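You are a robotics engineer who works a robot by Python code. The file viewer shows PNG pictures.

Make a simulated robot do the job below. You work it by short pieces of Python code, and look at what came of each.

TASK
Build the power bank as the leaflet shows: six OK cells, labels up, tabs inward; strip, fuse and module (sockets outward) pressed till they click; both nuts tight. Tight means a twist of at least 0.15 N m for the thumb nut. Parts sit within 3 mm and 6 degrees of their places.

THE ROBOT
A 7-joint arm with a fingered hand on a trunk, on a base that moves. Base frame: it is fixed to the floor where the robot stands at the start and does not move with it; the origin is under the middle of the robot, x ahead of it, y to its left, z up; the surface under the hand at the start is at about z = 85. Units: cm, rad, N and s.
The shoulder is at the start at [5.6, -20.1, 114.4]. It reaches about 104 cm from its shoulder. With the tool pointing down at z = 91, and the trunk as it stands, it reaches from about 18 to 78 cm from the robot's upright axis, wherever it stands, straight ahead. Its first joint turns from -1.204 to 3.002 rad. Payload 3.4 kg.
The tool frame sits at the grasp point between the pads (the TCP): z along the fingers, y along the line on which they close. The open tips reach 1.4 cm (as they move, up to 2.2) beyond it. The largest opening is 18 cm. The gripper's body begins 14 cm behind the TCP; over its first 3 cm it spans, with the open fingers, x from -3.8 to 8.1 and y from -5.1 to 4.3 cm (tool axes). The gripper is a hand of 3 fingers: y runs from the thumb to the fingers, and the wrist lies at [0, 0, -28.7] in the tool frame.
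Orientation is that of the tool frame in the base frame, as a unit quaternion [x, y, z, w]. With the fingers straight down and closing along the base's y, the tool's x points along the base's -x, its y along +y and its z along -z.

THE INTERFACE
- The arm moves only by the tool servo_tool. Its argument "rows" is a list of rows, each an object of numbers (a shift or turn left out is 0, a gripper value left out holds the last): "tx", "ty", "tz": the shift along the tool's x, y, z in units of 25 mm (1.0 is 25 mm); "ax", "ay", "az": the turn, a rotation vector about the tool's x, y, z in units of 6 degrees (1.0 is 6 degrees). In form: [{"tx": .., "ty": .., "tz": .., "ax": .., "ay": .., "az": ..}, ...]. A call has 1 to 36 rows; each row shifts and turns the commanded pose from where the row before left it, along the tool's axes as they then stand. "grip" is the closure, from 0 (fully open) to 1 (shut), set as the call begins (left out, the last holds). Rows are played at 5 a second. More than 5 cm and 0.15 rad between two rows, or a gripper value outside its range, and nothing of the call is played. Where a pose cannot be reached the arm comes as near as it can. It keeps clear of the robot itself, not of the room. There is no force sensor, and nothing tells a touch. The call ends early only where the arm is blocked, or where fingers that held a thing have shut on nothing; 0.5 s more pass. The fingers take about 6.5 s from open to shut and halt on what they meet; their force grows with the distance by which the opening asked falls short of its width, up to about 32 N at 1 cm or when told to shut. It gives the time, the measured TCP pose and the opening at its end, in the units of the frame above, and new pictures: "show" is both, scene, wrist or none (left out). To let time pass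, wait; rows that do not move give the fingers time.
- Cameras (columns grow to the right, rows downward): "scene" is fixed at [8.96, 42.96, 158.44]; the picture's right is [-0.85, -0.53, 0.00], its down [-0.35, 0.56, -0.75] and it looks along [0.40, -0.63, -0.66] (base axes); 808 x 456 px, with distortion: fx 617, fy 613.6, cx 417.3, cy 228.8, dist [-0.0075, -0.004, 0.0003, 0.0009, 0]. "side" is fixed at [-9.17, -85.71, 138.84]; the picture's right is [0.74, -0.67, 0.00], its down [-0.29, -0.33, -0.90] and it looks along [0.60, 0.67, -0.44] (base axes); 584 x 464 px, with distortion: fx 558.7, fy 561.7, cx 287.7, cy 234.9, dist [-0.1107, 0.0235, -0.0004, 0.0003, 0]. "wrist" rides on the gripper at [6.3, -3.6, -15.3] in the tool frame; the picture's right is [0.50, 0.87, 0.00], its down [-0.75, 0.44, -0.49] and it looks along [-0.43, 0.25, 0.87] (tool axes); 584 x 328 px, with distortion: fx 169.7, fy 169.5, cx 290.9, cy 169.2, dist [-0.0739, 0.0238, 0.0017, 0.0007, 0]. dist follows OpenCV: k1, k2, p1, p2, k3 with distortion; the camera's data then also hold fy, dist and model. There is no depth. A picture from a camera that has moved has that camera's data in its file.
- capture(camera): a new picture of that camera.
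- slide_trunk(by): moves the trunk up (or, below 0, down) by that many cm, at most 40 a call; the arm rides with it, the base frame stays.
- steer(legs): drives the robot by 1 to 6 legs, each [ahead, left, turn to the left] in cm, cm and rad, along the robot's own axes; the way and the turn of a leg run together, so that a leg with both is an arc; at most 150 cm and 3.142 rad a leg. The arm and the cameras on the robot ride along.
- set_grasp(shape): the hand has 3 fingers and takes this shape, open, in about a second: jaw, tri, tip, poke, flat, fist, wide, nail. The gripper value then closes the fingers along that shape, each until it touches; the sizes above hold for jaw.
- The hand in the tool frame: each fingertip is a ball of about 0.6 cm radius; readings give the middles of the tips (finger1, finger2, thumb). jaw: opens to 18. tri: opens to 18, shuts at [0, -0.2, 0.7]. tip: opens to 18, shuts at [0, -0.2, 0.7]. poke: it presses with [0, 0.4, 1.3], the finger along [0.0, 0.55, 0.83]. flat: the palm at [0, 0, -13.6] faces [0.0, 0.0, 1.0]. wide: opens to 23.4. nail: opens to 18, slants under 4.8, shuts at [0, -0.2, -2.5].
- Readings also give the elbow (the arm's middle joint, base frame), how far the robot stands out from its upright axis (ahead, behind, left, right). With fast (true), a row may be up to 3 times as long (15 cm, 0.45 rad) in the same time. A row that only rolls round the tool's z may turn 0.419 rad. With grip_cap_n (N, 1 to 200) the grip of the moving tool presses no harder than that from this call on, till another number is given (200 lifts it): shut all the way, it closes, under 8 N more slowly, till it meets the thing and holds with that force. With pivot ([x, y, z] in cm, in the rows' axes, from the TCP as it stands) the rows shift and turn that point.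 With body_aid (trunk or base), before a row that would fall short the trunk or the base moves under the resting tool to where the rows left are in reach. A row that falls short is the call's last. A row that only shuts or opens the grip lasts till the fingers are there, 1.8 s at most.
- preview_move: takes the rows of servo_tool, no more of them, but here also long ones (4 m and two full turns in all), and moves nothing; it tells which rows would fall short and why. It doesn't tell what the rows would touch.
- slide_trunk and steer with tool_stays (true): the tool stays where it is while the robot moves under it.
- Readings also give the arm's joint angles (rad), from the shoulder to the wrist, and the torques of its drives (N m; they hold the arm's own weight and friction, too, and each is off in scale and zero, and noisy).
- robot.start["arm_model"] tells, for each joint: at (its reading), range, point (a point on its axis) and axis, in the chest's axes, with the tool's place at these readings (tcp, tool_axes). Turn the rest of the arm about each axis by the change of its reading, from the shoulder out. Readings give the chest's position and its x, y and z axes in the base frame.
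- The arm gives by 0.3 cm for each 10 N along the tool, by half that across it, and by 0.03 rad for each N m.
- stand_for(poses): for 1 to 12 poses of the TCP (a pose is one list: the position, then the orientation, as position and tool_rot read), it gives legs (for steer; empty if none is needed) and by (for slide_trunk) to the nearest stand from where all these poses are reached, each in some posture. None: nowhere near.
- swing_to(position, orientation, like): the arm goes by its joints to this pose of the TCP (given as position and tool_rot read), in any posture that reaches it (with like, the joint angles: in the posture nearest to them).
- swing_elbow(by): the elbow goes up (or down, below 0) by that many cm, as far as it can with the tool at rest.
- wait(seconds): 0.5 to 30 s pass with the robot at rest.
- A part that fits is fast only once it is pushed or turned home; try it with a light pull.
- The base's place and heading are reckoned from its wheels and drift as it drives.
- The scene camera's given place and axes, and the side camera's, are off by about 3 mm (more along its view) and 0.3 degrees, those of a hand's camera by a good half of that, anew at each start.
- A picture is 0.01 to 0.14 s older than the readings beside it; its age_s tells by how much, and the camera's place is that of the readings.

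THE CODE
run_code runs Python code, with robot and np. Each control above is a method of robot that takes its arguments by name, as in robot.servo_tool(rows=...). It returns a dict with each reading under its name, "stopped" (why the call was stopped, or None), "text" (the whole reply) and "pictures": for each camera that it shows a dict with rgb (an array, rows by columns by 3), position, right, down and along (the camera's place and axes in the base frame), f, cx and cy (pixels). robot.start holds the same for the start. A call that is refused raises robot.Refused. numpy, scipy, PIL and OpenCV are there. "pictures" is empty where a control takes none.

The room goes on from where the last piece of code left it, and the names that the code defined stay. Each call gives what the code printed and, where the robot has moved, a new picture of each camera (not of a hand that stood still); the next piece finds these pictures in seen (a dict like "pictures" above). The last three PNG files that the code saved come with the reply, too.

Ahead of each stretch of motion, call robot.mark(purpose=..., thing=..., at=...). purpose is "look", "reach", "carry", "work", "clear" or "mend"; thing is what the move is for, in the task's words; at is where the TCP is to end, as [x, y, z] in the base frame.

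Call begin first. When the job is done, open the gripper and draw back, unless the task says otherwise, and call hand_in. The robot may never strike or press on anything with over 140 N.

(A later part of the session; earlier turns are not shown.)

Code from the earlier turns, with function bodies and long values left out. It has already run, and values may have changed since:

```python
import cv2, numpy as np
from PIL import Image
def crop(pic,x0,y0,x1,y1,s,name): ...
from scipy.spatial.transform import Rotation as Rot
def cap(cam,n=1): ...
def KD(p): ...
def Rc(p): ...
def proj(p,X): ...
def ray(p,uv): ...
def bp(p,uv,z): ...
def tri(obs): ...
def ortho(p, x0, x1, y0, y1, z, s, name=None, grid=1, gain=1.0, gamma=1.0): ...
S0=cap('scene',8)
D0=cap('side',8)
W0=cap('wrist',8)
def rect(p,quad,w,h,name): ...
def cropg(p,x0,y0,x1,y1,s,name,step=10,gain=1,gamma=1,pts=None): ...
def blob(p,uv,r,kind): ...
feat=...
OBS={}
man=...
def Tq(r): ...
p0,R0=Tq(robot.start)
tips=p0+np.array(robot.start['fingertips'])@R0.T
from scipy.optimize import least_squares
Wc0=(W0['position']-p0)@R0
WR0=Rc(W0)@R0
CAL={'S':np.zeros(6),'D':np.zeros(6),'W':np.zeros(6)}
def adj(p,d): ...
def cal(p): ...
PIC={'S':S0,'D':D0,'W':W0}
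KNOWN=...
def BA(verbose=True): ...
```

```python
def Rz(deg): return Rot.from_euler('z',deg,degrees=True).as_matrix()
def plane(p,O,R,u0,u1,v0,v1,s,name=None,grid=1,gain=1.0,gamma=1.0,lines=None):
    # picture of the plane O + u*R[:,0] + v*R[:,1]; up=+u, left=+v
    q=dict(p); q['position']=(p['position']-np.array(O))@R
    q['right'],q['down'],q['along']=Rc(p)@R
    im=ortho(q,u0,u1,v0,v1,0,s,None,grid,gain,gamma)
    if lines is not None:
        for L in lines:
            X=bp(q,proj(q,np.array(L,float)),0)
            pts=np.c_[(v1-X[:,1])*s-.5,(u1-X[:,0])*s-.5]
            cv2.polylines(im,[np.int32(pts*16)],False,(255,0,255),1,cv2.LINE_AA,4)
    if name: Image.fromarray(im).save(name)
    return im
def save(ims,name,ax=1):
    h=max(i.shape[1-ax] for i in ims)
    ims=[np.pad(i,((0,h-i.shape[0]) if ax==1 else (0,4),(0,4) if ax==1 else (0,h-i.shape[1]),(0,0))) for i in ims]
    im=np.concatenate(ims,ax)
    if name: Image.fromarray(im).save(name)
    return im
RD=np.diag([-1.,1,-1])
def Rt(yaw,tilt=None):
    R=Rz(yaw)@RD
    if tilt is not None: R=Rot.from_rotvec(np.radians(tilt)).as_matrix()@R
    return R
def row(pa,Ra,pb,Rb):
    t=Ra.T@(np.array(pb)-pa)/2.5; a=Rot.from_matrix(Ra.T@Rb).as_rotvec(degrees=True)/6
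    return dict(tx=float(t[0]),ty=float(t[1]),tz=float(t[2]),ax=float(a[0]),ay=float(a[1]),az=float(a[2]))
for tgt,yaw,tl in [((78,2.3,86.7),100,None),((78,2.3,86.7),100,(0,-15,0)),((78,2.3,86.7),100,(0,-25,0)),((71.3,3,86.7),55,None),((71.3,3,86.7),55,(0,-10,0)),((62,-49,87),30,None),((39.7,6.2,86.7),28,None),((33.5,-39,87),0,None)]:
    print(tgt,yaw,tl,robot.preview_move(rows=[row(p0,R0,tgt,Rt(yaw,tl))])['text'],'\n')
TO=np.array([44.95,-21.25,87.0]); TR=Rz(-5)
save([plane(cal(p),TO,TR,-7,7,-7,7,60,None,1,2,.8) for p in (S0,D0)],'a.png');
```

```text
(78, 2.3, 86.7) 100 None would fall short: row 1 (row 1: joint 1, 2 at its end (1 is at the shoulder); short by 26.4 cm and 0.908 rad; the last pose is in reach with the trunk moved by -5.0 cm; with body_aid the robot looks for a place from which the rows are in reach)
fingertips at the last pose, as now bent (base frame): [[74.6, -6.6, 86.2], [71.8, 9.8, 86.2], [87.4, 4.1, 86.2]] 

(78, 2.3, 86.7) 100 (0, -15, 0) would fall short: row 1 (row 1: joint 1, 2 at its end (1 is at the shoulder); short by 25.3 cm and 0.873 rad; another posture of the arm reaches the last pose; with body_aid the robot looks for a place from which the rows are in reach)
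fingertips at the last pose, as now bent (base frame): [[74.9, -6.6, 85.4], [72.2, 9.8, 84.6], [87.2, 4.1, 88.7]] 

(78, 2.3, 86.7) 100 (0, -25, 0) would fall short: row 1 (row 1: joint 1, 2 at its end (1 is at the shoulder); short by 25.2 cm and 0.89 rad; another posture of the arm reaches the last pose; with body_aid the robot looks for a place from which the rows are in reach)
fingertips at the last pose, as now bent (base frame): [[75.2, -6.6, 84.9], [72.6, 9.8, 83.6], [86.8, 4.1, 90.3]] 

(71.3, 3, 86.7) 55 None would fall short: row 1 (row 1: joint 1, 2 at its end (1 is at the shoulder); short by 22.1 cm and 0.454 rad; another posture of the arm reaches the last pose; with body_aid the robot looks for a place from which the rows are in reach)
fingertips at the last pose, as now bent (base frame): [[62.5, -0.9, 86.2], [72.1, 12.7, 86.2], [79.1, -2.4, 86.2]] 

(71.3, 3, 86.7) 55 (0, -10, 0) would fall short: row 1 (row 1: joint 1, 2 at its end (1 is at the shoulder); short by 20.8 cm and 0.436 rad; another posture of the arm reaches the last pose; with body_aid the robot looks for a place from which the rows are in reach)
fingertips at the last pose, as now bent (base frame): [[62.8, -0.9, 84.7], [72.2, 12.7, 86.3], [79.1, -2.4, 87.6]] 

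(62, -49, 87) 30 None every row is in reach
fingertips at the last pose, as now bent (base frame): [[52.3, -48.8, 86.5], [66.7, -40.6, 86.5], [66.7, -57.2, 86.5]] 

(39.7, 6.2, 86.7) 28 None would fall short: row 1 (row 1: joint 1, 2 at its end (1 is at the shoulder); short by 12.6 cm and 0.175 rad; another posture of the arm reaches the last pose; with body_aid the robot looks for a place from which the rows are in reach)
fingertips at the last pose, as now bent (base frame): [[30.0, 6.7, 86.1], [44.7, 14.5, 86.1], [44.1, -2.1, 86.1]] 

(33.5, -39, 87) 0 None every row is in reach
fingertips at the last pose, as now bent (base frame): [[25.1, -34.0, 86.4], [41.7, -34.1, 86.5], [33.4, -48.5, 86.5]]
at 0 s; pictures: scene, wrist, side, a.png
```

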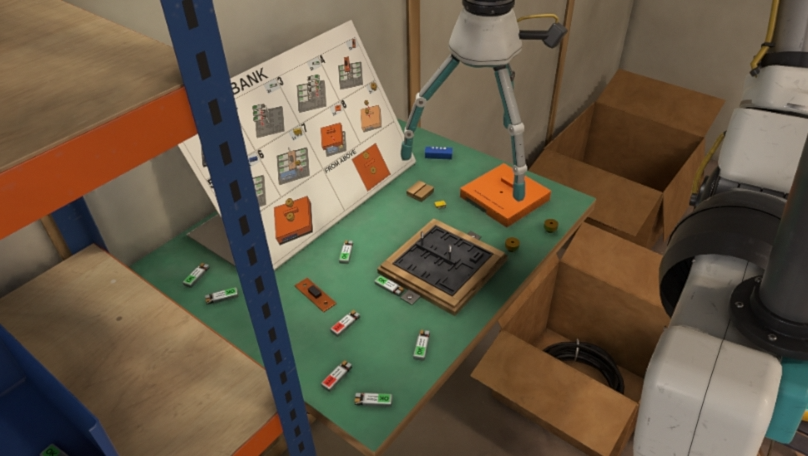

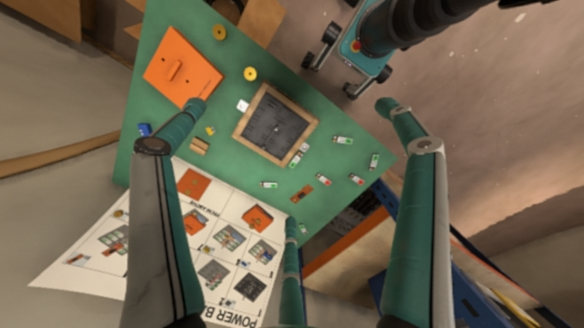

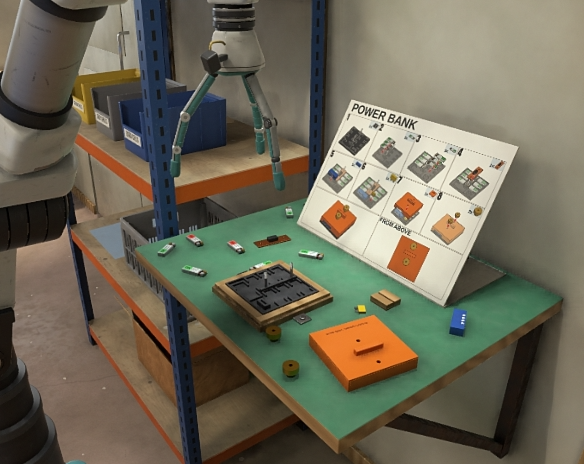

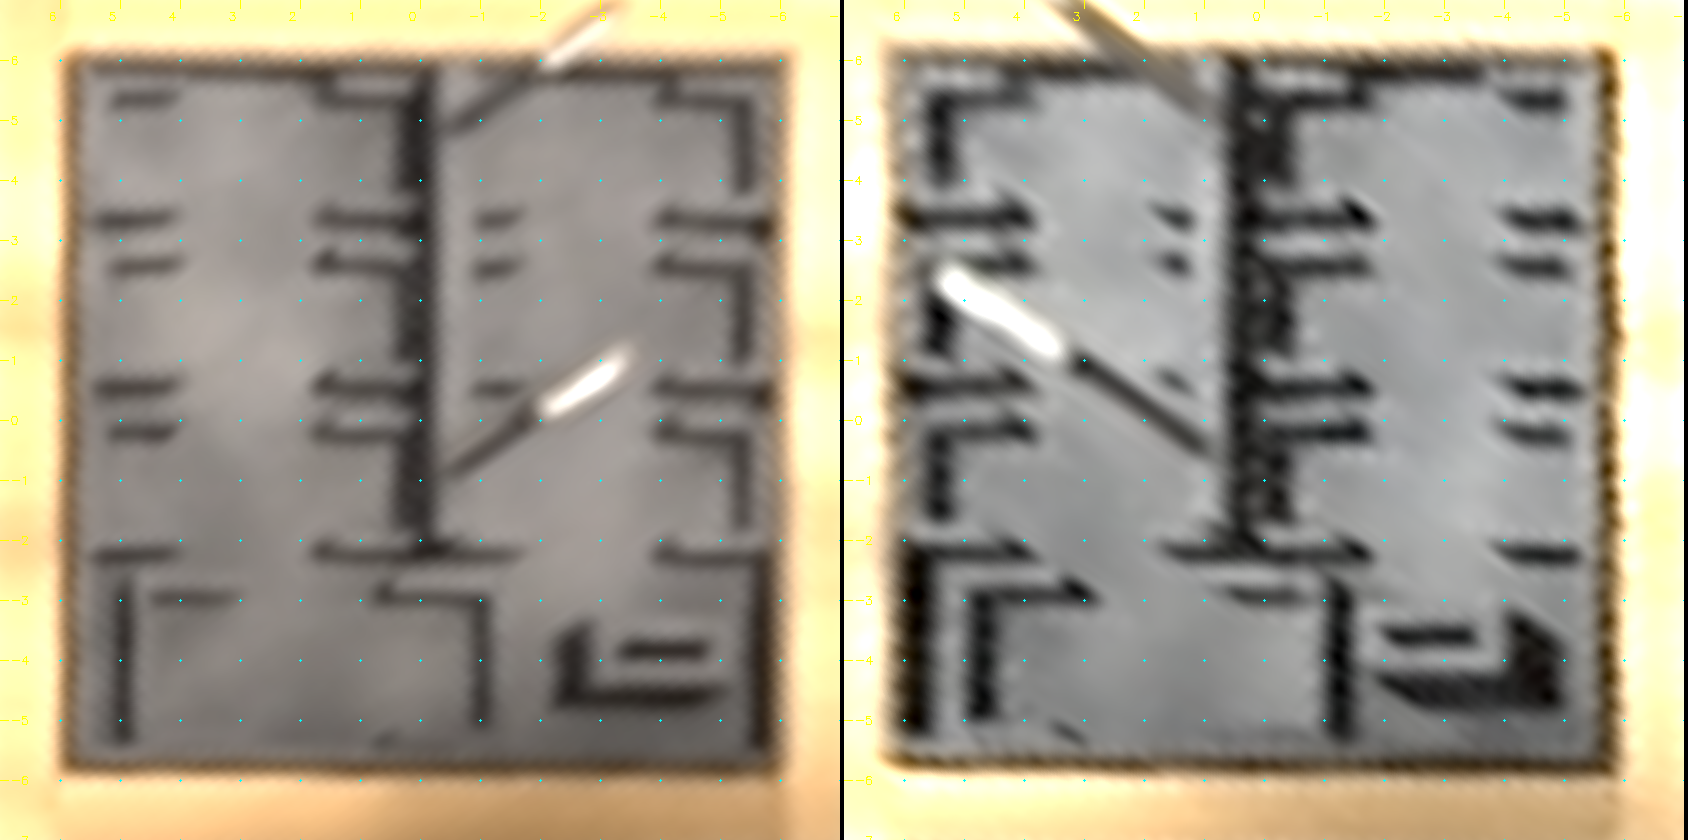

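```python
AM=robot.start['arm_model']
Q0=np.array(AM['at']); QR=np.array(AM['range']); AP=np.array(AM['point']); AX=np.array(AM['axis']); AX/=np.linalg.norm(AX,axis=1,keepdims=True)
def chest(r): return np.array(r['chest position']),np.array(r['chest axes']).T
CH=chest(robot.start)
def fk(q,ch=None):
    c,C=ch or CH
    R=C.copy(); t=c.copy(); P=[];A=[]
    for i in range(7):
        P.append(R@AP[i]+t); A.append(R@AX[i])
        Ri=cv2.Rodrigues(AX[i]*(q[i]-Q0[i]))[0]
        t=t+R@(AP[i]-Ri@AP[i]); R=R@Ri
    return R@np.array(AM['tcp'])+t,R@np.array(AM['tool_axes']).T,np.array(P),np.array(A)
def ik(p,R,q,ch=None,n=60,lim=True):
    q=np.array(q,float)
    for i in range(n):
        t,Rr,P,A=fk(q,ch)
        e=np.r_[(p-t)/30,Rot.from_matrix(R@Rr.T).as_rotvec()]
        if np.linalg.norm(e)<1e-4: break
        J=np.r_[np.cross(A,t-P).T/30,A.T]
        dq=J.T@np.linalg.solve(J@J.T+1e-3*np.eye(6),e)
        dq*=min(1,.4/np.abs(dq).max()); q+=dq
        if lim: q=np.clip(q,QR[:,0],QR[:,1])
    return q,np.linalg.norm(e)
print(fk(Q0))
rng=np.random.default_rng(0)
for tgt,yaw,tl in [((45,-21,89),85,None),((39.7,6.2,86.7),28,None),((78,2.3,86.7),100,(0,-15,0)),((33.5,-39,87),85,None),((62,-49,87),85,None)]:
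    sols=[]
    for k in range(150):
        q,e=ik(np.array(tgt),Rt(yaw,tl),rng.uniform(QR[:,0],QR[:,1]))
        if e<1e-3 and all(np.abs(q-s).max()>.35 for s in sols): sols.append(q)
    print(tgt)
    for q in sorted(sols,key=lambda q:(q[5]>0,q[1])): print(q.round(2),'elbow',fk(q)[2][3].round(0),'margin',np.minimum(q-QR[:,0],QR[:,1]-q).min().round(2))
```

```text
(array([ 39.397868, -19.445803, 110.922505]), array([[-1.00001013,  0.0002532 ,  0.00121554],
       [ 0.00021435,  1.00002843, -0.00266973],
       [-0.0012147 , -0.00268395, -1.00003869]]), array([[  5.656868, -12.519473, 114.337603],
       [  5.6618  , -20.009637, 114.345841],
       [  6.487043, -26.578803, 123.799294],
       [ 11.472812, -41.061562, 146.186098],
       [ 22.498889, -36.830044, 145.811425],
       [ 39.36905 , -19.374438, 139.646884],
       [ 39.370664, -19.381712, 134.14441 ]]), array([[ 0.00000933, -1.00000853, -0.00006951],
       [-0.99626523,  0.00005123,  0.08669701],
       [ 0.07119878, -0.56952458,  0.8188814 ],
       [-0.27904802,  0.77682594,  0.56460486],
       [ 0.83648541,  0.48535272, -0.2544635 ],
       [-0.50256395,  0.86455604, -0.00285827],
       [ 0.00121554, -0.00266972, -1.00003502]]))
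(45, -21, 89)
[ 2.64  0.77 -2.56  2.39  1.9  -1.   -1.87] elbow [ 25. -46. 136.] margin 0.01
[ 1.11  0.94 -0.79  2.39  1.55 -2.01 -1.74] elbow [ 27. -50. 103.] margin 0.0
[ 2.11  1.06 -1.92  2.39  1.72 -1.44 -1.77] elbow [ 26. -52. 122.] margin 0.12
[ 1.5   1.07 -1.24  2.39  1.63 -1.75 -1.74] elbow [ 27. -52. 111.] margin 0.12
[-1.15  2.06  1.35  2.39  1.7  -1.5  -1.76] elbow [ 26. -52. 120.] margin 0.0
[-0.39  2.57  0.42  2.38  2.04 -0.79 -1.97] elbow [ 24. -40. 142.] margin 0.0
[ 2.53  0.83 -2.57  2.03 -1.18  1.1   0.91] elbow [ 26. -47. 133.] margin 0.0
[ 1.15  0.91 -0.78  2.01 -1.74  2.01  1.02] elbow [ 28. -49. 103.] margin 0.0
[ 2.27  0.98 -2.2   2.01 -1.34  1.33  1.  ] elbow [ 26. -50. 126.] margin 0.37
[ 1.53  1.04 -1.28  2.01 -1.58  1.74  1.05] elbow [ 28. -52. 112.] margin 0.26
[ 1.85  1.06 -1.67  2.01 -1.49  1.57  1.04] elbow [ 27. -52. 117.] margin 0.43
[-0.92  2.15  1.01  2.01 -1.36  1.36  1.  ] elbow [ 27. -51. 125.] margin 0.23
[-0.62  2.3   0.6   2.03 -1.19  1.11  0.92] elbow [ 26. -47. 132.] margin 0.26
[-0.43  2.56  0.24  2.05 -0.91  0.82  0.72] elbow [ 25. -40. 141.] margin 0.0
(39.7, 6.2, 86.7)
[ 2.73 -0.2  -2.33  2.2   2.58 -0.5  -0.76] elbow [ 27. -10. 145.] margin 0.21
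[ 2.45  0.1  -2.16  2.27  2.01 -0.78 -0.32] elbow [ 35. -21. 140.] margin 0.25
[ 1.36  0.3  -1.25  2.28  1.46 -1.94 -0.15] elbow [ 42. -28. 103.] margin 0.07
[ 1.77  0.36 -1.6   2.28  1.62 -1.52 -0.14] elbow [ 43. -31. 117.] margin 0.23
[ 2.51  0.01 -2.44  1.96 -0.75  0.71  2.24] elbow [ 34. -19. 141.] margin 0.12
[ 2.22  0.21 -2.11  1.91 -1.16  1.05  2.53] elbow [ 40. -25. 132.] margin 0.45
[ 1.44  0.29 -1.27  1.9  -1.74  1.86  2.63] elbow [ 42. -28. 106.] margin 0.14
[ 1.86  0.32 -1.72  1.9  -1.45  1.43  2.64] elbow [ 43. -29. 120.] margin 0.36
(78, 2.3, 86.7)
[ 1.19 -0.34 -0.28  0.98 -0.03 -1.83 -2.89] elbow [ 39.  -6. 100.] margin 0.06
[ 1.23 -0.13 -0.65  1.07  0.41 -1.83 -2.66] elbow [ 41. -13. 100.] margin 0.17
[ 2.06  0.02 -2.27  1.19  1.98 -0.98 -2.31] elbow [ 42. -18. 126.] margin 0.3
[ 1.35  0.03 -0.99  1.14  0.79 -1.74 -2.46] elbow [ 43. -19. 103.] margin 0.27
[ 1.56  0.15 -1.38  1.19  1.16 -1.54 -2.31] elbow [ 44. -23. 110.] margin 0.47
[ 1.17 -0.4   0.23  1.08  2.68  1.83 -0.18] elbow [38. -6. 99.] margin 0.0
[ 1.29 -0.07 -0.41  0.92 -2.86  1.79  0.2 ] elbow [ 42. -16. 102.] margin 0.0
[ 2.05 -0.02 -2.57  0.84 -0.71  0.98  0.36] elbow [ 43. -17. 125.] margin 0.0
[ 1.92  0.07 -2.15  0.79 -1.16  1.14  0.46] elbow [ 44. -20. 121.] margin 0.41
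[ 1.59  0.12 -1.27  0.79 -2.    1.5   0.46] elbow [ 44. -22. 112.] margin 0.51
[ 1.76  0.12 -1.7   0.77 -1.6   1.33  0.49] elbow [ 44. -22. 116.] margin 0.53
(33.5, -39, 87)
[ 2.51 -0.24  2.37  2.22 -2.09 -0.76  1.81] elbow [ 33. -13. 140.] margin 0.16
[ 2.94  0.25  2.38  2.42  0.14  0.32 -0.85] elbow [ 19. -32. 148.] margin 0.02
[-0.08  1.19  0.5   2.19 -1.73  2.01  0.54] elbow [  6. -56. 101.] margin 0.0
[-0.45  1.36  0.74  2.19 -1.63  1.8   0.57] elbow [  4. -58. 108.] margin 0.21
[-1.15  1.43  1.34  2.19 -1.57  1.65  0.57] elbow [  4. -59. 113.] margin 0.0
[ 1.87  1.71 -1.69  2.19 -1.56  1.63  0.57] elbow [  4. -59. 114.] margin 0.32
[ 1.51  1.71 -1.36  2.19 -1.54  1.58  0.57] elbow [  4. -59. 115.] margin 0.32
[ 2.23  1.72 -2.01  2.19 -1.58  1.69  0.57] elbow [  4. -58. 112.] margin 0.32
[ 0.81  1.78 -0.76  2.19 -1.47  1.43  0.56] elbow [  4. -58. 120.] margin 0.32
[ 0.22  2.16 -0.47  2.2  -1.23  0.98  0.44] elbow [  7. -53. 135.] margin 0.31
[-0.03  2.57 -0.6   2.25 -0.77  0.55  0.04] elbow [ 13. -42. 145.] margin 0.0
(62, -49, 87)
[ 1.66 -0.13  1.46  1.09 -1.49 -1.65  2.28] elbow [ 44. -18. 113.] margin 0.27
[ 1.41 -0.06  1.    1.11 -1.05 -1.91  2.35] elbow [ 43. -20. 105.] margin 0.1
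[ 2.08 -0.03  2.27  1.13 -2.27 -1.19  2.41] elbow [ 42. -21. 127.] margin 0.29
[ 1.22  1.01 -0.83  1.49  1.29 -1.87 -2.71] elbow [ 27. -51. 106.] margin 0.13
[ 1.64  1.12 -1.46  1.5   1.54 -1.63 -2.67] elbow [ 25. -53. 114.] margin 0.33
[-1.15  2.05  1.18  1.5   1.72 -1.46 -2.68] elbow [ 25. -53. 119.] margin 0.0
[-0.79  2.24  0.56  1.48  2.04 -1.19 -2.77] elbow [ 27. -49. 128.] margin 0.23
[-0.69  2.52  0.16  1.42  2.47 -0.97 -3.  ] elbow [ 31. -42. 134.] margin 0.0
[ 1.88 -0.15  1.78  1.5   1.37  1.41 -1.23] elbow [ 44. -17. 121.] margin 0.25
[ 1.38 -0.08  1.12  1.49  1.94  1.95 -1.18] elbow [ 43. -20. 104.] margin 0.06
[ 2.26  0.11  2.33  1.43  0.75  1.   -0.96] elbow [ 39. -26. 133.] margin 0.23
[ 2.37  0.29  2.57  1.36  0.35  0.91 -0.72] elbow [ 36. -33. 135.] margin 0.0
[ 1.1   0.87 -0.35  1.13 -2.28  2.01 -0.05] elbow [ 29. -49. 103.] margin 0.0
[ 2.25  0.95 -2.57  1.11 -1.03  1.27  0.01] elbow [ 27. -50. 125.] margin 0.0
[ 2.05  1.04 -2.16  1.09 -1.28  1.41  0.07] elbow [ 27. -52. 120.] margin 0.4
[ 1.49  1.06 -1.19  1.09 -1.76  1.71  0.08] elbow [ 27. -52. 111.] margin 0.3
[ 1.7   1.08 -1.54  1.09 -1.59  1.61  0.09] elbow [ 26. -53. 115.] margin 0.4
[-1.15  2.09  1.1   1.09 -1.34  1.45  0.08] elbow [ 27. -52. 119.] margin 0.0
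[-0.92  2.17  0.65  1.11 -1.08  1.3   0.02] elbow [ 27. -51. 124.] margin 0.23
[-0.71  2.57 -0.2   1.24 -0.26  0.96 -0.34] elbow [ 31. -42. 133.] margin 0.0
at 0 s; pictures: none, as the robot has not moved
```

```python
CELL={'A':[60.6,-15.2,-63],'B':[39.15,-5.2,-70],'C':[39.9,6.1,28],'D':[71.3,3.2,55],'E':[77.6,2.4,-80],'F':[49.4,-12.6,175]}
rows_=[]
for p in (S0,D0,W0):
    rows_.append(save([plane(cal(p),[c[0],c[1],86.15],Rz(c[2]),-3.5,3.5,-2.5,2.5,52,None,1,1.1) for c in CELL.values()],None))
save(rows_,'a.png',0)
for nm,o in {'postTop':[(S0,(277,411.5)),(D0,(153,184))],'leafBL':[(D0,(296.7,222.7)),(W0,(292,217))],'leafTL':[(D0,(351,99)),(W0,(256,333))],'shelfFar':[(S0,(103,249)),(D0,(308.5,155))]}.items():
    print(nm,tri([(cal(p),np.array(u)) for p,u in o]))
print(bp(cal(D0),[[175,187],[308.5,155],[153,186]],100),bp(cal(S0),[[103,249],[265,371],[277,411.5]],100))
print(bp(cal(S0),[[185.5,234],[235,265]],85.2))
```

```text
postTop (array([44.52436296, 18.02906121, 95.20603323]), [array([-0.77, -1.11]), array([-0.55,  0.46])])
leafBL (array([68.10376366, -2.92570024, 86.08113537]), [array([ 0.05, -0.03]), array([ 0.03, -0.02])])
leafTL (array([ 82.11126318,  -4.8082546 , 112.03813798]), [array([ 0.04, -0.19]), array([ 0.05, -0.25])])
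shelfFar (array([85.10090209, 11.02423805, 94.92854173]), [array([0.79, 1.49]), array([ 0.56, -0.83])])
[[ 41.20863226   2.5327347  100.        ]
 [ 73.74124759  -0.46501323 100.        ]
 [ 38.30454446   5.85737014 100.        ]] [[ 79.3699938   13.41978234 100.        ]
 [ 46.3479225   16.73869115 100.        ]
 [ 41.68564613  19.95743409 100.        ]]
[[87.95615311 -4.2994196  85.2       ]
 [74.7890981  -3.21934754 85.2       ]]
at 0 s; pictures: a.png
```

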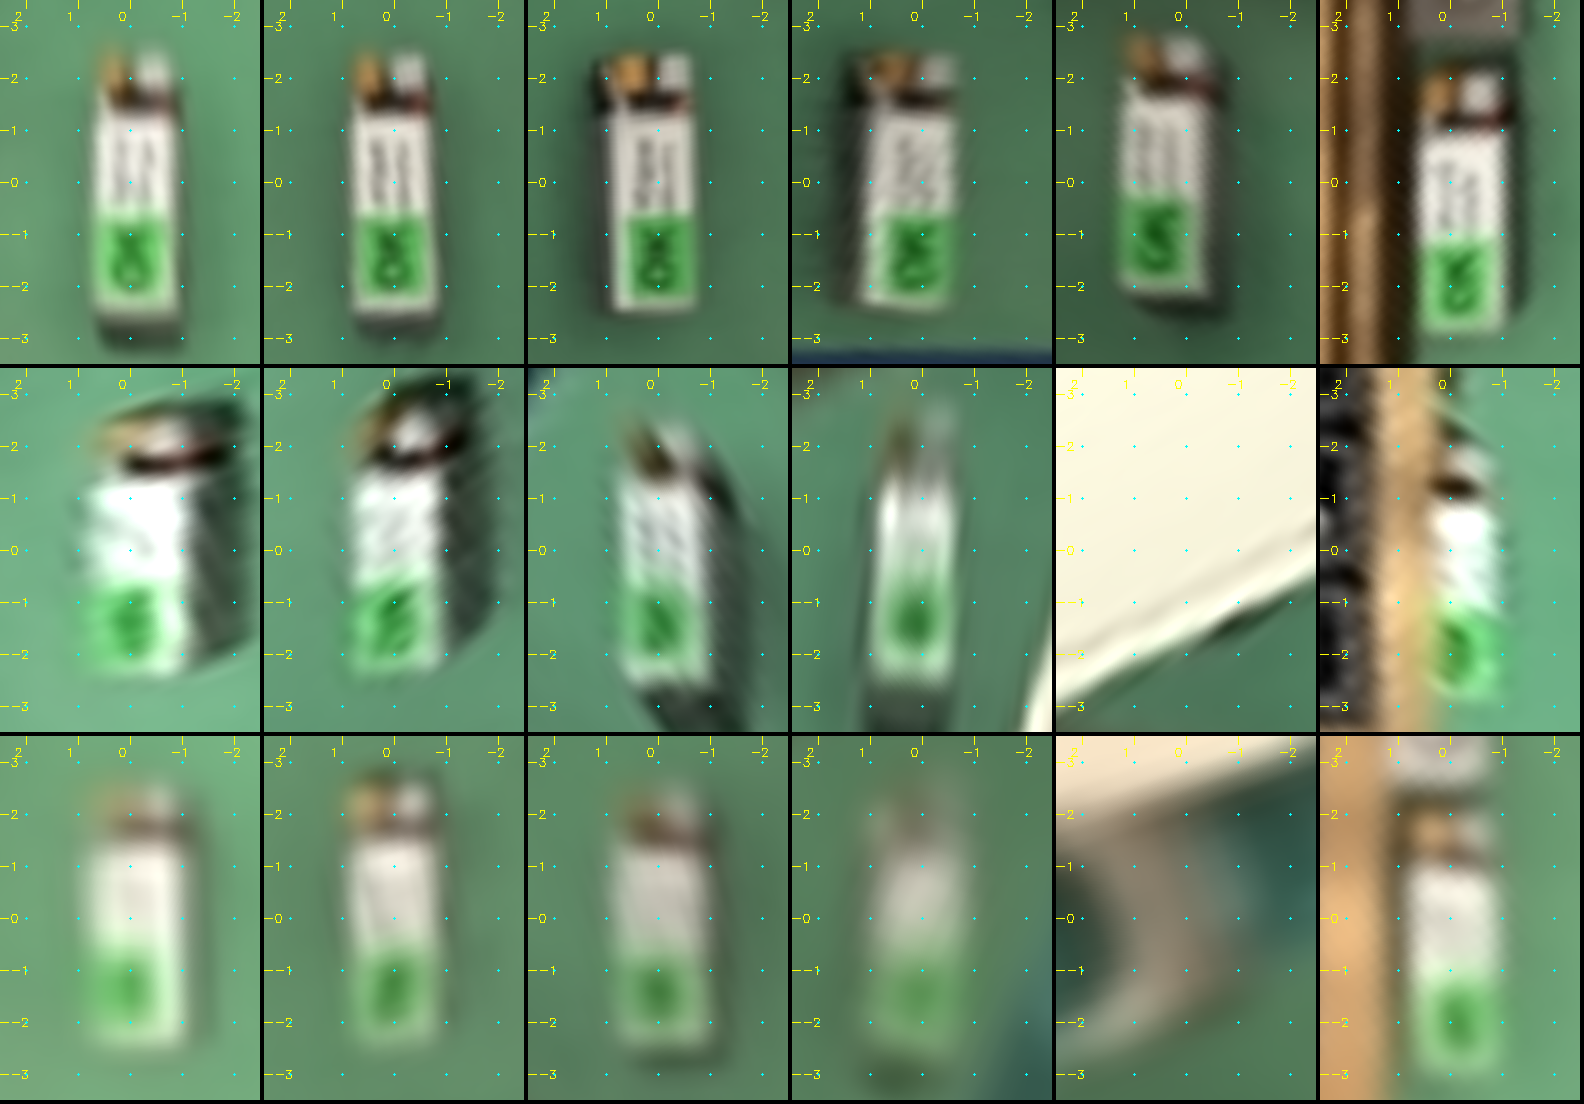

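```python
import time
def box(u0,u1,v0,v1,z0,z1,lab,O=(0,0,0),R=np.eye(3)): return ('box',np.array([u0,v0,z0],float),np.array([u1,v1,z1],float),lab,np.array(O,float),R)
def cyl(u,v,r,z0,z1,lab,O=(0,0,0),R=np.eye(3)): return ('cyl',np.array([u-r,v-r,z0],float),np.array([u+r,v+r,z1],float),lab,np.array(O,float),R)
def sph(c,r,lab): return ('sph',-r*np.ones(3),r*np.ones(3),lab,np.array(c,float),np.eye(3))
CORN=np.array([[i,j,k] for i in(0,1) for j in (0,1) for k in (0,1)])
def corners(b): return (b[1]+CORN*(b[2]-b[1]))@b[5].T+b[4]
PSF={'S':.75,'D':.6,'W':1.0}
class View:
    def __init__(s,p,prims,pad=4,ss=4,mask=None,calib=True):
        s.p=cal(p) if calib else p; s.ss=ss; s.kind=p['kind']
        uv=proj(s.p,np.concatenate([corners(b) for b in prims])); H,W=p['rgb'].shape[:2]
        s.x0=max(0,int(uv[:,0].min())-pad-3); s.x1=min(W,int(uv[:,0].max())+pad+5); s.y0=max(0,int(uv[:,1].min())-pad-3); s.y1=min(H,int(uv[:,1].max())+pad+5)
        U,V=np.meshgrid(s.x0-.5+(np.arange((s.x1-s.x0)*ss)+.5)/ss,s.y0-.5+(np.arange((s.y1-s.y0)*ss)+.5)/ss)
        j=np.random.default_rng(0).uniform(-.5,.5,(2,)+U.shape)/ss
        s.d=ray(s.p,np.stack([U+j[0],V+j[1]],-1)).astype(np.float32)
        s.im=p.get('f32',p['rgb'])[s.y0:s.y1,s.x0:s.x1].astype(np.float32)
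        m=np.zeros(s.im.shape[:2],np.uint8); cv2.fillConvexPoly(m,cv2.convexHull(np.int32(np.round(uv-[s.x0,s.y0]))),1)
        if pad>0: m=cv2.dilate(m,cv2.getStructuringElement(cv2.MORPH_ELLIPSE,(2*pad+1,2*pad+1)))
        s.m=m>0
        if mask is not None: s.m&=~mask[s.y0:s.y1,s.x0:s.x1]
    def labels(s,prims):
        Z=np.full(s.d.shape[:2],1e9,np.float32); L=np.zeros(Z.shape,np.int16); ids={'bg':0}
        for b in prims:
            uv=(proj(s.p,corners(b))-[s.x0-.5,s.y0-.5])*s.ss
            a0,b0=np.maximum(np.floor(uv.min(0))-3,0).astype(int); a1,b1=np.maximum(np.ceil(uv.max(0))+3,0).astype(int)
            d=s.d[b0:b1,a0:a1]
            if d.size==0: continue
            d=d@b[5].astype(np.float32); o=(s.p['position']-b[4])@b[5]
            with np.errstate(all='ignore'):
                if b[0]=='box':
                    t1=(b[1]-o).astype(np.float32)/d; t2=(b[2]-o).astype(np.float32)/d
                    tn=np.minimum(t1,t2); f=tn.argmax(-1); t=tn.max(-1); hit=t<=np.maximum(t1,t2).min(-1)
                elif b[0]=='cyl':
                    d=d.astype(float); c=(b[1]+b[2])[:2]/2; r=(b[2]-b[1])[0]/2; oc=o[:2]-c
                    A=(d[...,:2]**2).sum(-1); B=d[...,:2]@oc; q=B*B-A*(oc@oc-r*r); sq=np.sqrt(np.maximum(q,0))
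                    ta=(-B-sq)/A; tb=(-B+sq)/A; t1=(b[1][2]-o[2])/d[...,2]; t2=(b[2][2]-o[2])/d[...,2]
                    tz=np.minimum(t1,t2); t=np.maximum(ta,tz); f=np.where(tz>ta,2,0); hit=(q>0)&(t<=np.minimum(tb,np.maximum(t1,t2)))
                else:
                    d=d.astype(float); d/=np.linalg.norm(d,axis=-1,keepdims=True); B=d@o; q=B*B-(o@o-b[2][0]**2); t=-B-np.sqrt(np.maximum(q,0)); hit=q>0; f=np.zeros(t.shape,int)
            z=Z[b0:b1,a0:a1]; hit&=t<z; z[hit]=t[hit]
            lab=b[3] if isinstance(b[3],tuple) else tuple(b[3]+k for k in 'uvz')
            idv=np.array([ids.setdefault(l,len(ids)) for l in lab]); L[b0:b1,a0:a1][hit]=idv[f[hit]]
        return L,ids
    def resid(s,prims,show=False,psf=None):
        L,ids=s.labels(prims); h,w=s.im.shape[:2]
        A=[]
        for i in range(len(ids)):
            a=cv2.GaussianBlur((L==i).astype(np.float32),(0,0),(psf or PSF[s.kind])*s.ss)
            A.append(cv2.resize(a,(w,h),interpolation=cv2.INTER_AREA))
        Y,X=np.mgrid[-1:1:h*1j,-1:1:w*1j]
        g=A[ids.get('floor',0)]
        A+=[g*X,g*Y,g*X*X,g*Y*Y,g*X*Y,A[0]*cv2.GaussianBlur(1-A[0],(0,0),2.5)]
        A=np.stack(A,-1); Am=A[s.m].astype(float); y=s.im[s.m]-100
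        c=np.linalg.solve(Am.T@Am+2e-2*np.eye(Am.shape[1]),Am.T@y)
        if show:
            k=show if show>1 else 8
            f=lambda i: cv2.resize(np.clip(i,0,255).astype(np.uint8),None,fx=k,fy=k,interpolation=cv2.INTER_CUBIC)
            return save([f(s.im),f((A@c+100)*s.m[...,None]),f(128+3*(A@c+100-s.im)*s.m[...,None])],None)
        return (Am@c-y).ravel()
def fit(model,par,free,views,step=None,it=8,sc=10,prior=None,verbose=True):
    par=dict(par); step=step or {}
    def r(pp):
        pr=model(pp); return np.concatenate([v.resid(pr,psf=pp.get('psf'+v.kind)) for v in views])
    cost=lambda e: np.sum(np.sqrt(1+(e/sc)**2))
    e=r(par); lam=1e-3; p00=dict(par)
    for i in range(it):
        J=[]
        for k in free:
            h=step.get(k,.8 if k[0]=='a' else .03)
            J.append((r({**par,k:par[k]+h})-r({**par,k:par[k]-h}))/(2*h))
        J=np.array(J).T; w=1/np.sqrt(1+(e/sc)**2)
        H=J.T@(J*w[:,None]); g=J.T@(w*e); ok=False
        for t in range(4):
            dx=-np.linalg.solve(H+lam*np.diag(np.diag(H))+1e-6*np.eye(len(free)),g)
            best=None
            for mul in (1,2):
                p2={**par,**{k:par[k]+mul*d for k,d in zip(free,dx)}}; e2=r(p2)
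                if best is None or cost(e2)<cost(best[1]): best=(p2,e2)
            if cost(best[1])<cost(e): 
                gain=cost(e)-cost(best[1]); par,e=best; ok=gain>1e-4*cost(e); lam/=3; break
            lam=lam*10+.05
        if not ok: break
    if verbose: print({k:round(float(par[k]),3) for k in free},'rms %.1f'%e.std())
    return par
CG=dict(L0=-2.45,L1=1.4,L2=1.75,L3=2.45,w=.8,h=.9,g0=-2.25,g1=-.65,gv0=-.68,gv1=.55,ht=0.,wt=.72)
def cellprims(O,R,g=None,n=''):
    g=g or CG   # O = middle of the top face
    B=lambda *a: box(*a,O=O,R=R)
    return [B(g['L0'],g['L1'],-g['w'],g['w'],-g['h'],0,n+'body'),B(g['L1'],g['L2'],-g['w'],g['w'],-g['h'],0,n+'cap'),
      B(g['g0'],g['g1'],g['gv0'],g['gv1'],0,.004,(n+'g',)*3),B(g['g0']+.25,g['g1']-.25,g['gv0']+.3,g['gv1']-.3,0,.008,(n+'g2',)*3),B(-.4,1,-.45,.35,0,.004,(n+'t',)*3),
      B(g['L2'],g['L3'],.1,g['wt'],-g['h'],g['ht'],n+'cu'),B(g['L2'],g['L3'],-g['wt'],-.1,-g['h'],g['ht'],n+'al')]
cm=lambda p: cellprims([p['x'],p['y'],p['z']],Rz(p['a']),p)
t=time.time(); ims=[]
for k in 'ABC':
    c=CELL[k]; par=dict(CG,x=c[0],y=c[1],z=86.15,a=c[2],psfS=.75,psfD=.6,psfW=1.)
    vs=[View(p,cm(par)) for p in (S0,D0,W0)]
    par=fit(cm,par,['x','y','z','a'],vs,it=3)
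    par=fit(cm,par,['x','y','z','a','L1','L2','L3','w','h','g0','g1','gv0','gv1','ht','wt','psfS','psfD','psfW'],vs,it=5)
    ims.append(save([v.resid(cm(par),4,par['psf'+v.kind]) for v in vs],None))
save(ims,'a.png',0); print(time.time()-t)
```

```text
{'x': 60.55, 'y': -15.264, 'z': 86.085, 'a': -63.06} rms 11.9
{'x': 60.566, 'y': -15.275, 'z': 86.048, 'a': -62.819, 'L1': 1.321, 'L2': 1.658, 'L3': 2.428, 'w': 0.783, 'h': 0.745, 'g0': -2.326, 'g1': -0.571, 'gv0': -0.544, 'gv1': 0.757, 'ht': 0.049, 'wt': 0.759, 'psfS': 0.649, 'psfD': 0.532, 'psfW': 0.739} rms 8.3
{'x': 39.224, 'y': -5.201, 'z': 86.07, 'a': -68.377} rms 9.5
{'x': 39.218, 'y': -5.214, 'z': 86.052, 'a': -68.158, 'L1': 1.341, 'L2': 1.751, 'L3': 2.466, 'w': 0.748, 'h': 0.774, 'g0': -2.261, 'g1': -0.588, 'gv0': -0.624, 'gv1': 0.681, 'ht': 0.037, 'wt': 0.694, 'psfS': 0.722, 'psfD': 0.474, 'psfW': 0.818} rms 7.2
{'x': 39.88, 'y': 6.123, 'z': 86.066, 'a': 29.201} rms 8.8
{'x': 39.895, 'y': 6.127, 'z': 86.042, 'a': 29.466, 'L1': 1.301, 'L2': 1.757, 'L3': 2.419, 'w': 0.772, 'h': 0.805, 'g0': -2.322, 'g1': -0.568, 'gv0': -0.711, 'gv1': 0.567, 'ht': 0.059, 'wt': 0.741, 'psfS': 0.746, 'psfD': 0.458, 'psfW': 0.779} rms 8.1
7.067689657211304
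at 0 s; pictures: a.png
```

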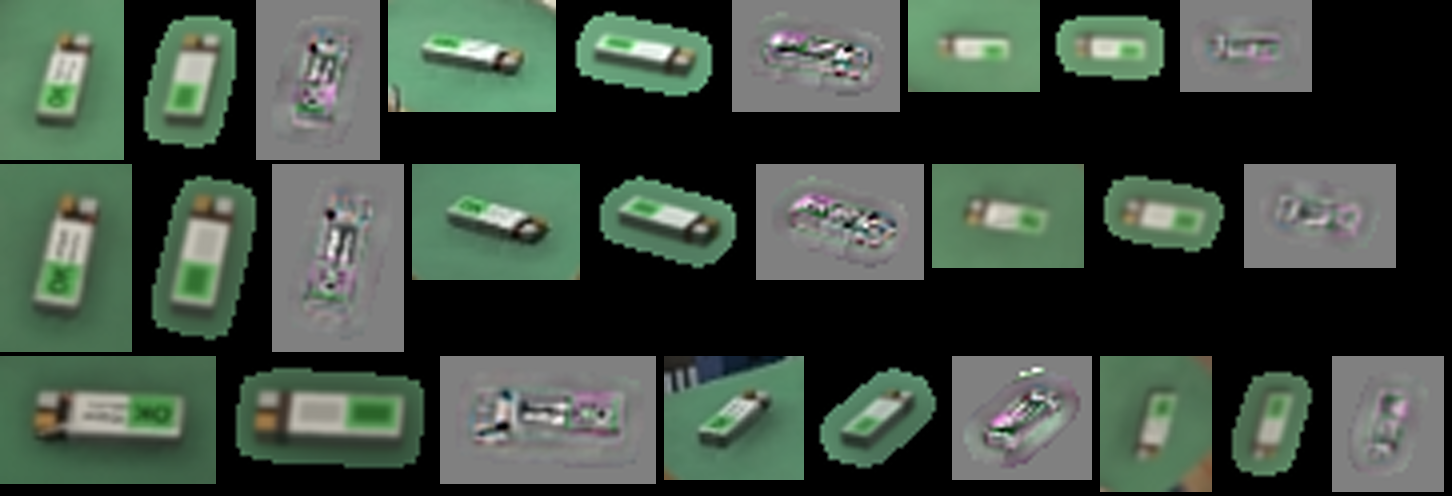

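```python
CG.update(L1=1.32,L2=1.74,L3=2.44,w=.77,h=.8,g0=-2.3,g1=-.575,gv0=-.65,gv1=.65,ht=.04,wt=.73)
PSF.update(S=.7,D=.5,W=.8)
TG=dict(x=44.95,y=-21.25,z=87.0,a=-5.,hw=.3,tw=.2,u1=1.6,pit=2.8,pw=.88,v0=.35,v1=5.3,lw=1.25,rw=.15,rh=.8,ru0=-2.2,ru1=5.6,
  s1=-1.2,s2=4.4,sr=.2,sh=3.8,sm=2.2,mu1=-3.1,mu0=-5.3,mv0=-1.0,mv1=4.8,mlw=1.5,mh=.3,fu=-4.3,fv=-3.55,fw=.5,fl=1.25,fh=.7,fsw=.15,fsl=.85,
  J=5.9,jh=.15,ju=0.,rim=5.7,rimh=.3)
def trayprims(p,jig=True):
    O=[p['x'],p['y'],p['z']]; R=Rz(p['a']); B=lambda *a: box(*a,O=O,R=R)
    wl=('wu','wv','floor'); pr=[B(-5.85,5.85,-5.85,5.85,-.3,0,wl)]
    tw=p['tw']
    for i in (-1,0,1):
        u=p['u1']+i*p['pit']
        for sg in (1,-1):
            V=lambda a,b: sorted((sg*a,sg*b))
            pr.append(B(u-p['pw']-tw,u+p['pw']+tw,*V(p['v1'],p['v1']+tw),0,p['hw'],wl))
            pr.append(B(u-p['pw']-tw,u+p['pw']+tw,*V(p['v0']-tw,p['v0']),0,p['hw'],wl))
            for a,b in ((u-p['pw']-tw,u-p['pw']),(u+p['pw'],u+p['pw']+tw)):
                pr.append(B(a,b,*V(p['v1']-p['lw'],p['v1']),0,p['hw'],wl)); pr.append(B(a,b,*V(p['v0'],p['v0']+p['lw']),0,p['hw'],wl))
    pr.append(B(p['ru0'],p['ru1'],-p['rw'],p['rw'],0,p['rh'],wl))
    for k in ('s1','s2'): pr+=[cyl(p[k],0,p['sr'],0,p['sm'],(k,)*3,O,R),cyl(p[k],0,p['sr'],p['sm'],p['sh'],(k+'t',)*3,O,R)]
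    pr+=[B(p['mu0']-tw,p['mu1']+tw,p['mv0']-tw,p['mv0'],0,p['mh'],wl),B(p['mu0']-tw,p['mu1']+tw,p['mv1'],p['mv1']+tw,0,p['mh'],wl),
         B(p['mu1'],p['mu1']+tw,p['mv0'],p['mv0']+p['mlw'],0,p['mh'],wl),B(p['mu1'],p['mu1']+tw,p['mv1']-p['mlw'],p['mv1'],0,p['mh'],wl)]
    fu,fv,fw,fl,fh,a,b=[p[k] for k in('fu','fv','fw','fl','fh','fsw','fsl')]
    pr+=[B(fu-fw,fu-a,fv-fl,fv+fl,0,fh,wl),B(fu+a,fu+fw,fv-fl,fv+fl,0,fh,wl),B(fu-a,fu+a,fv-fl,fv-b,0,fh,wl),B(fu-a,fu+a,fv+b,fv+fl,0,fh,wl)]
    if jig:
        J=p['J']; h=p['jh']; ju=p['ju']
        pr+=[B(J+ju,7.3,-7.3,7.3,-.3,h,'j1'),B(-7.3,ju-J,-7.3,7.3,-.3,h,'j2'),B(-J-.3,J+.3,J,7.3,-.3,h,'j3'),B(-J-.3,J+.3,-7.3,-J,-.3,h,'j4')]
    return pr
def trayviews(pics,r=5.55):
    return [View(p,[box(-r,r,-r,r,0,.1,'x',[TG['x'],TG['y'],TG['z']],Rz(TG['a']))],pad=0) for p in pics]
vs=trayviews((S0,D0,W0),5.6)
t=time.time()
TG=fit(trayprims,TG,['y','z','a','hw','tw','u1','pit','pw','v0','v1','lw','rw','rh','ru0','s1','s2','sr','sh','sm','mu1','mu0','mv0','mv1','mlw','mh','fu','fv','fw','fl','fh','fsw','fsl'],vs,it=5,sc=5)
save([v.resid(trayprims(TG),5)*np.uint8(1) for v in vs],'a.png',0); print(time.time()-t)
```

```text
{'y': -21.234, 'z': 86.822, 'a': -5.224, 'hw': 0.349, 'tw': 0.378, 'u1': 1.713, 'pit': 2.793, 'pw': 0.814, 'v0': 0.304, 'v1': 5.442, 'lw': 1.3, 'rw': 0.277, 'rh': 0.846, 'ru0': -2.332, 's1': -1.181, 's2': 4.375, 'sr': 0.183, 'sh': 3.835, 'sm': 2.677, 'mu1': -2.986, 'mu0': -4.814, 'mv0': -0.979, 'mv1': 4.604, 'mlw': 1.541, 'mh': 0.387, 'fu': -4.158, 'fv': -3.61, 'fw': 0.593, 'fl': 1.225, 'fh': 0.794, 'fsw': 0.155, 'fsl': 0.7} rms 6.1
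40.20184826850891
at 0 s; pictures: a.png
```

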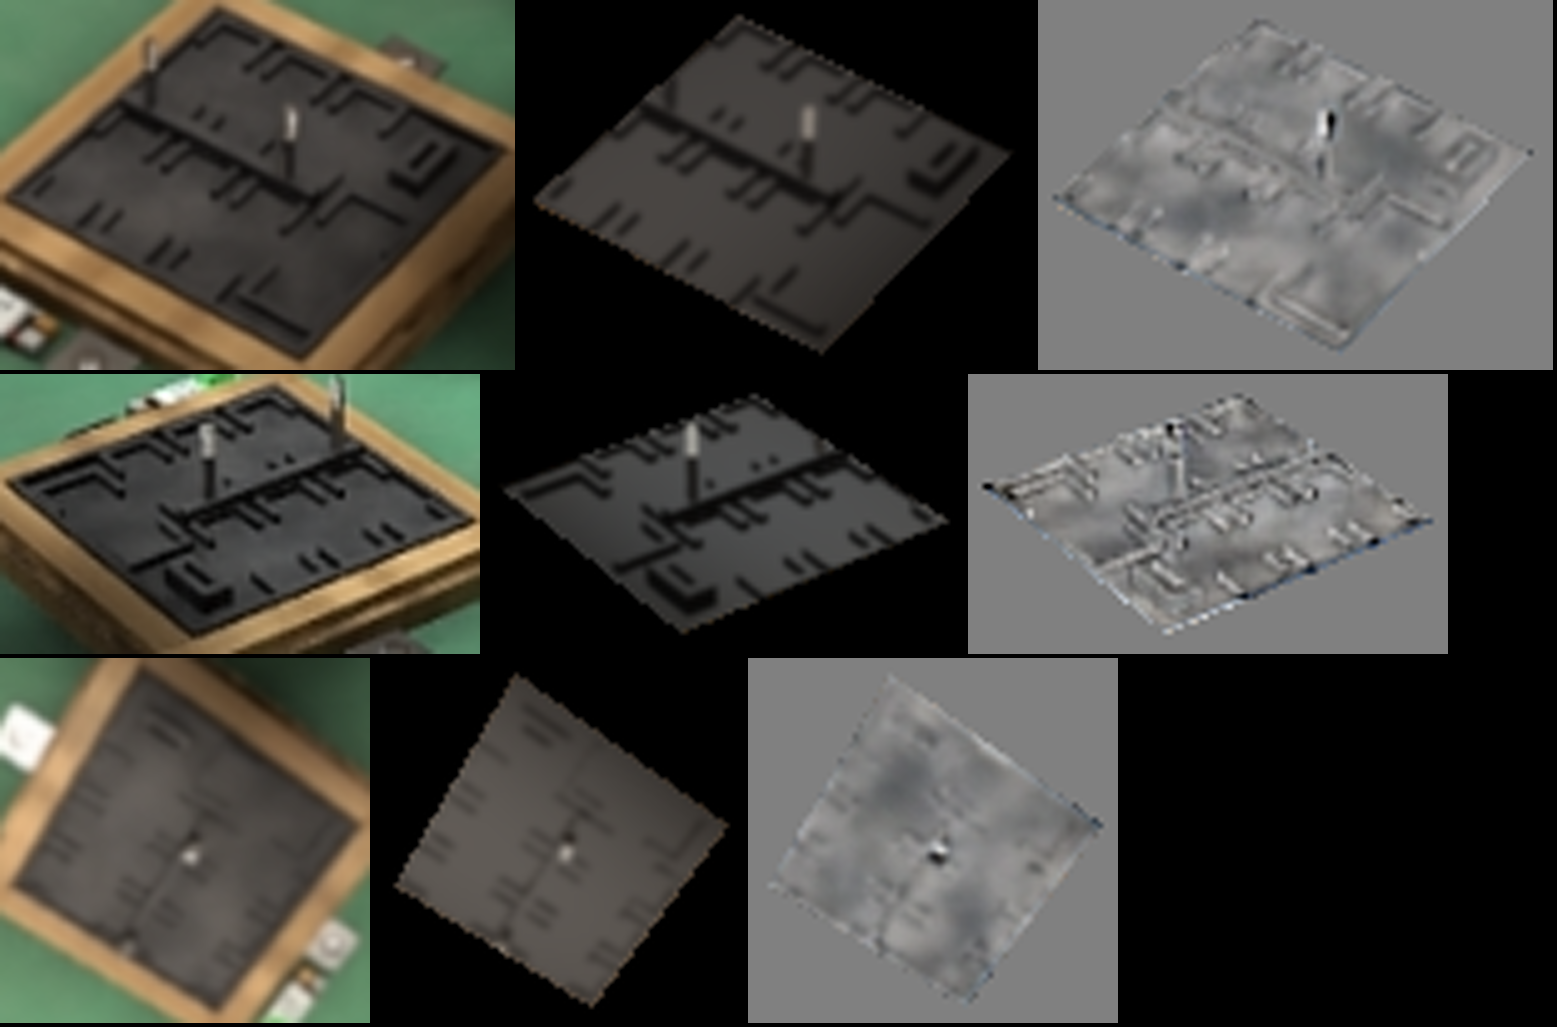

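```python
for k in 'ABCDEF':
    c=CELL[k]; par=dict(CG,x=c[0],y=c[1],z=86.05,a=c[2])
    if k=='F': par.update(x=49.85,y=-12.4)
    if k=='E': par.update(x=78.05,y=2.2,a=-81)
    vs=[View(p,cm(par),pad=2) for p in ((S0,) if k=='E' else (S0,W0) if k=='F' else (S0,D0,W0))]
    par=fit(cm,par,['x','y','a'],vs,it=6); CELL[k]=[par['x'],par['y'],par['a']]
for tgt,seed in [((39.5,-8,104),[2.2,.6,-2.0,2.0,-1.3,1.5,1.0]),((39.5,-12,108),[2.2,.6,-2.0,2.0,-1.3,1.5,1.0]),((39.5,-12,108),[2.6,.6,-2.0,2.0,-1.3,1.5,1.0]),((52,-16,108),[2.5,.6,-2.2,2.0,-1.3,1.5,1.0])]:
    q1,e=ik(np.array(tgt,float),Rt(112),seed); print(tgt,q1.round(2),e)
    for s in np.linspace(0,1,9):
        t,R,P,A=fk(Q0+(q1-Q0)*s); print('  ',t.round(0),R[:,2].round(2),P[3].round(0))
```

```text
{'x': 60.572, 'y': -15.266, 'a': -63.335} rms 11.9
{'x': 39.229, 'y': -5.223, 'a': -68.218} rms 9.3
{'x': 39.893, 'y': 6.123, 'a': 29.501} rms 9.8
{'x': 71.226, 'y': 3.281, 'a': 53.359} rms 10.3
{'x': 78.202, 'y': 2.104, 'a': -81.53} rms 7.8
{'x': 49.892, 'y': -12.501, 'a': 175.834} rms 10.3
(39.5, -8, 104) [ 2.33  0.71 -1.82  2.01 -1.07  1.54  0.84] 1.9893465951242943e-06
   [ 39. -19. 111.] [ 0. -0. -1.] [ 11. -41. 146.]
   [ 39. -27. 113.] [ 0.12  0.16 -0.98] [  4. -48. 140.]
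   [ 38. -31. 112.] [ 0.19  0.35 -0.92] [ -0. -54. 132.]
   [ 38. -30. 110.] [ 0.19  0.52 -0.83] [  1. -57. 123.]
   [ 40. -25. 108.] [ 0.12  0.63 -0.77] [  7. -59. 116.]
   [ 40. -18. 107.] [-0.    0.65 -0.76] [ 15. -57. 114.]
   [ 40. -12. 106.] [-0.1   0.54 -0.84] [ 23. -54. 116.]
   [ 39.  -8. 105.] [-0.11  0.32 -0.94] [ 29. -49. 123.]
   [ 39.  -8. 104.] [-0. -0. -1.] [ 31. -43. 132.]
(39.5, -12, 108) [ 2.4   0.81 -1.82  1.98 -1.02  1.64  0.75] 7.681635805888244e-06
   [ 39. -19. 111.] [ 0. -0. -1.] [ 11. -41. 146.]
   [ 39. -27. 114.] [ 0.12  0.15 -0.98] [  3. -48. 141.]
   [ 37. -31. 113.] [ 0.19  0.33 -0.92] [ -1. -53. 132.]
   [ 37. -31. 111.] [ 0.2   0.5  -0.84] [  0. -57. 124.]
   [ 38. -27. 109.] [ 0.13  0.61 -0.78] [  5. -59. 117.]
   [ 39. -21. 109.] [ 0.02  0.63 -0.78] [ 13. -58. 115.]
   [ 39. -15. 108.] [-0.08  0.53 -0.84] [ 21. -55. 117.]
   [ 39. -12. 108.] [-0.09  0.31 -0.95] [ 26. -51. 124.]
   [ 39. -12. 108.] [-0. -0. -1.] [ 28. -46. 133.]
(39.5, -12, 108) [ 2.52  0.79 -1.96  1.99 -0.97  1.57  0.7 ] 9.90791572177103e-06
   [ 39. -19. 111.] [ 0. -0. -1.] [ 11. -41. 146.]
   [ 39. -27. 114.] [ 0.13  0.16 -0.98] [  3. -48. 141.]
   [ 38. -31. 113.] [ 0.21  0.35 -0.91] [ -1. -54. 132.]
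   [ 38. -30. 111.] [ 0.21  0.53 -0.82] [ -0. -57. 123.]
   [ 39. -26. 110.] [ 0.13  0.65 -0.75] [  5. -59. 117.]
   [ 39. -19. 109.] [ 0.01  0.66 -0.75] [ 13. -58. 115.]
   [ 39. -14. 109.] [-0.09  0.55 -0.83] [ 21. -55. 118.]
   [ 39. -11. 108.] [-0.1   0.32 -0.94] [ 26. -51. 125.]
   [ 39. -12. 108.] [-0. -0. -1.] [ 26. -45. 135.]
(52, -16, 108) [ 2.45  0.72 -2.08  1.62 -1.02  1.59  0.38] 7.403580037820205e-07
   [ 39. -19. 111.] [ 0. -0. -1.] [ 11. -41. 146.]
   [ 40. -29. 114.] [ 0.15  0.17 -0.97] [  3. -48. 140.]
   [ 40. -34. 113.] [ 0.24  0.36 -0.9 ] [ -1. -54. 132.]
   [ 41. -35. 110.] [ 0.25  0.54 -0.81] [  1. -57. 123.]
   [ 44. -31. 107.] [ 0.17  0.66 -0.74] [  7. -59. 116.]
   [ 47. -24. 106.] [ 0.04  0.68 -0.73] [ 15. -57. 114.]
   [ 48. -18. 106.] [-0.07  0.57 -0.82] [ 23. -54. 117.]
   [ 50. -15. 106.] [-0.09  0.33 -0.94] [ 28. -49. 125.]
   [ 52. -16. 108.] [-0. -0. -1.] [ 29. -43. 134.]
at 0 s; pictures: none, as the robot has not moved
```

```python
robot.mark(purpose='reach',thing='OK cell',at=[39.7,-5.0,86.5])
q1,e=ik(np.array([39.4,-7,104.]),Rt(111.8),[2.2,.6,-1.9,2.0,-1.3,1.5,1.0])
r=robot.swing_to(position=[39.4,-7,104.],orientation=[float(v) for v in Rot.from_matrix(Rt(111.8)).as_quat()],like=[float(v) for v in q1])
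print(r['text']); LAST=r
print(robot.preview_move(rows=[dict(tx=0)])['text'])
```

```text
Traceback (most recent call last):
  File "code13", line 4, in <module>
    r=robot.swing_to(position=[39.4,-7,104.],orientation=[float(v) for v in Rot.from_matrix(Rt(111.8)).as_quat()],like=[float(v) for v in q1])
Refused: it found no way there; nothing moved
at 0 s; pictures: scene, wrist, side
```

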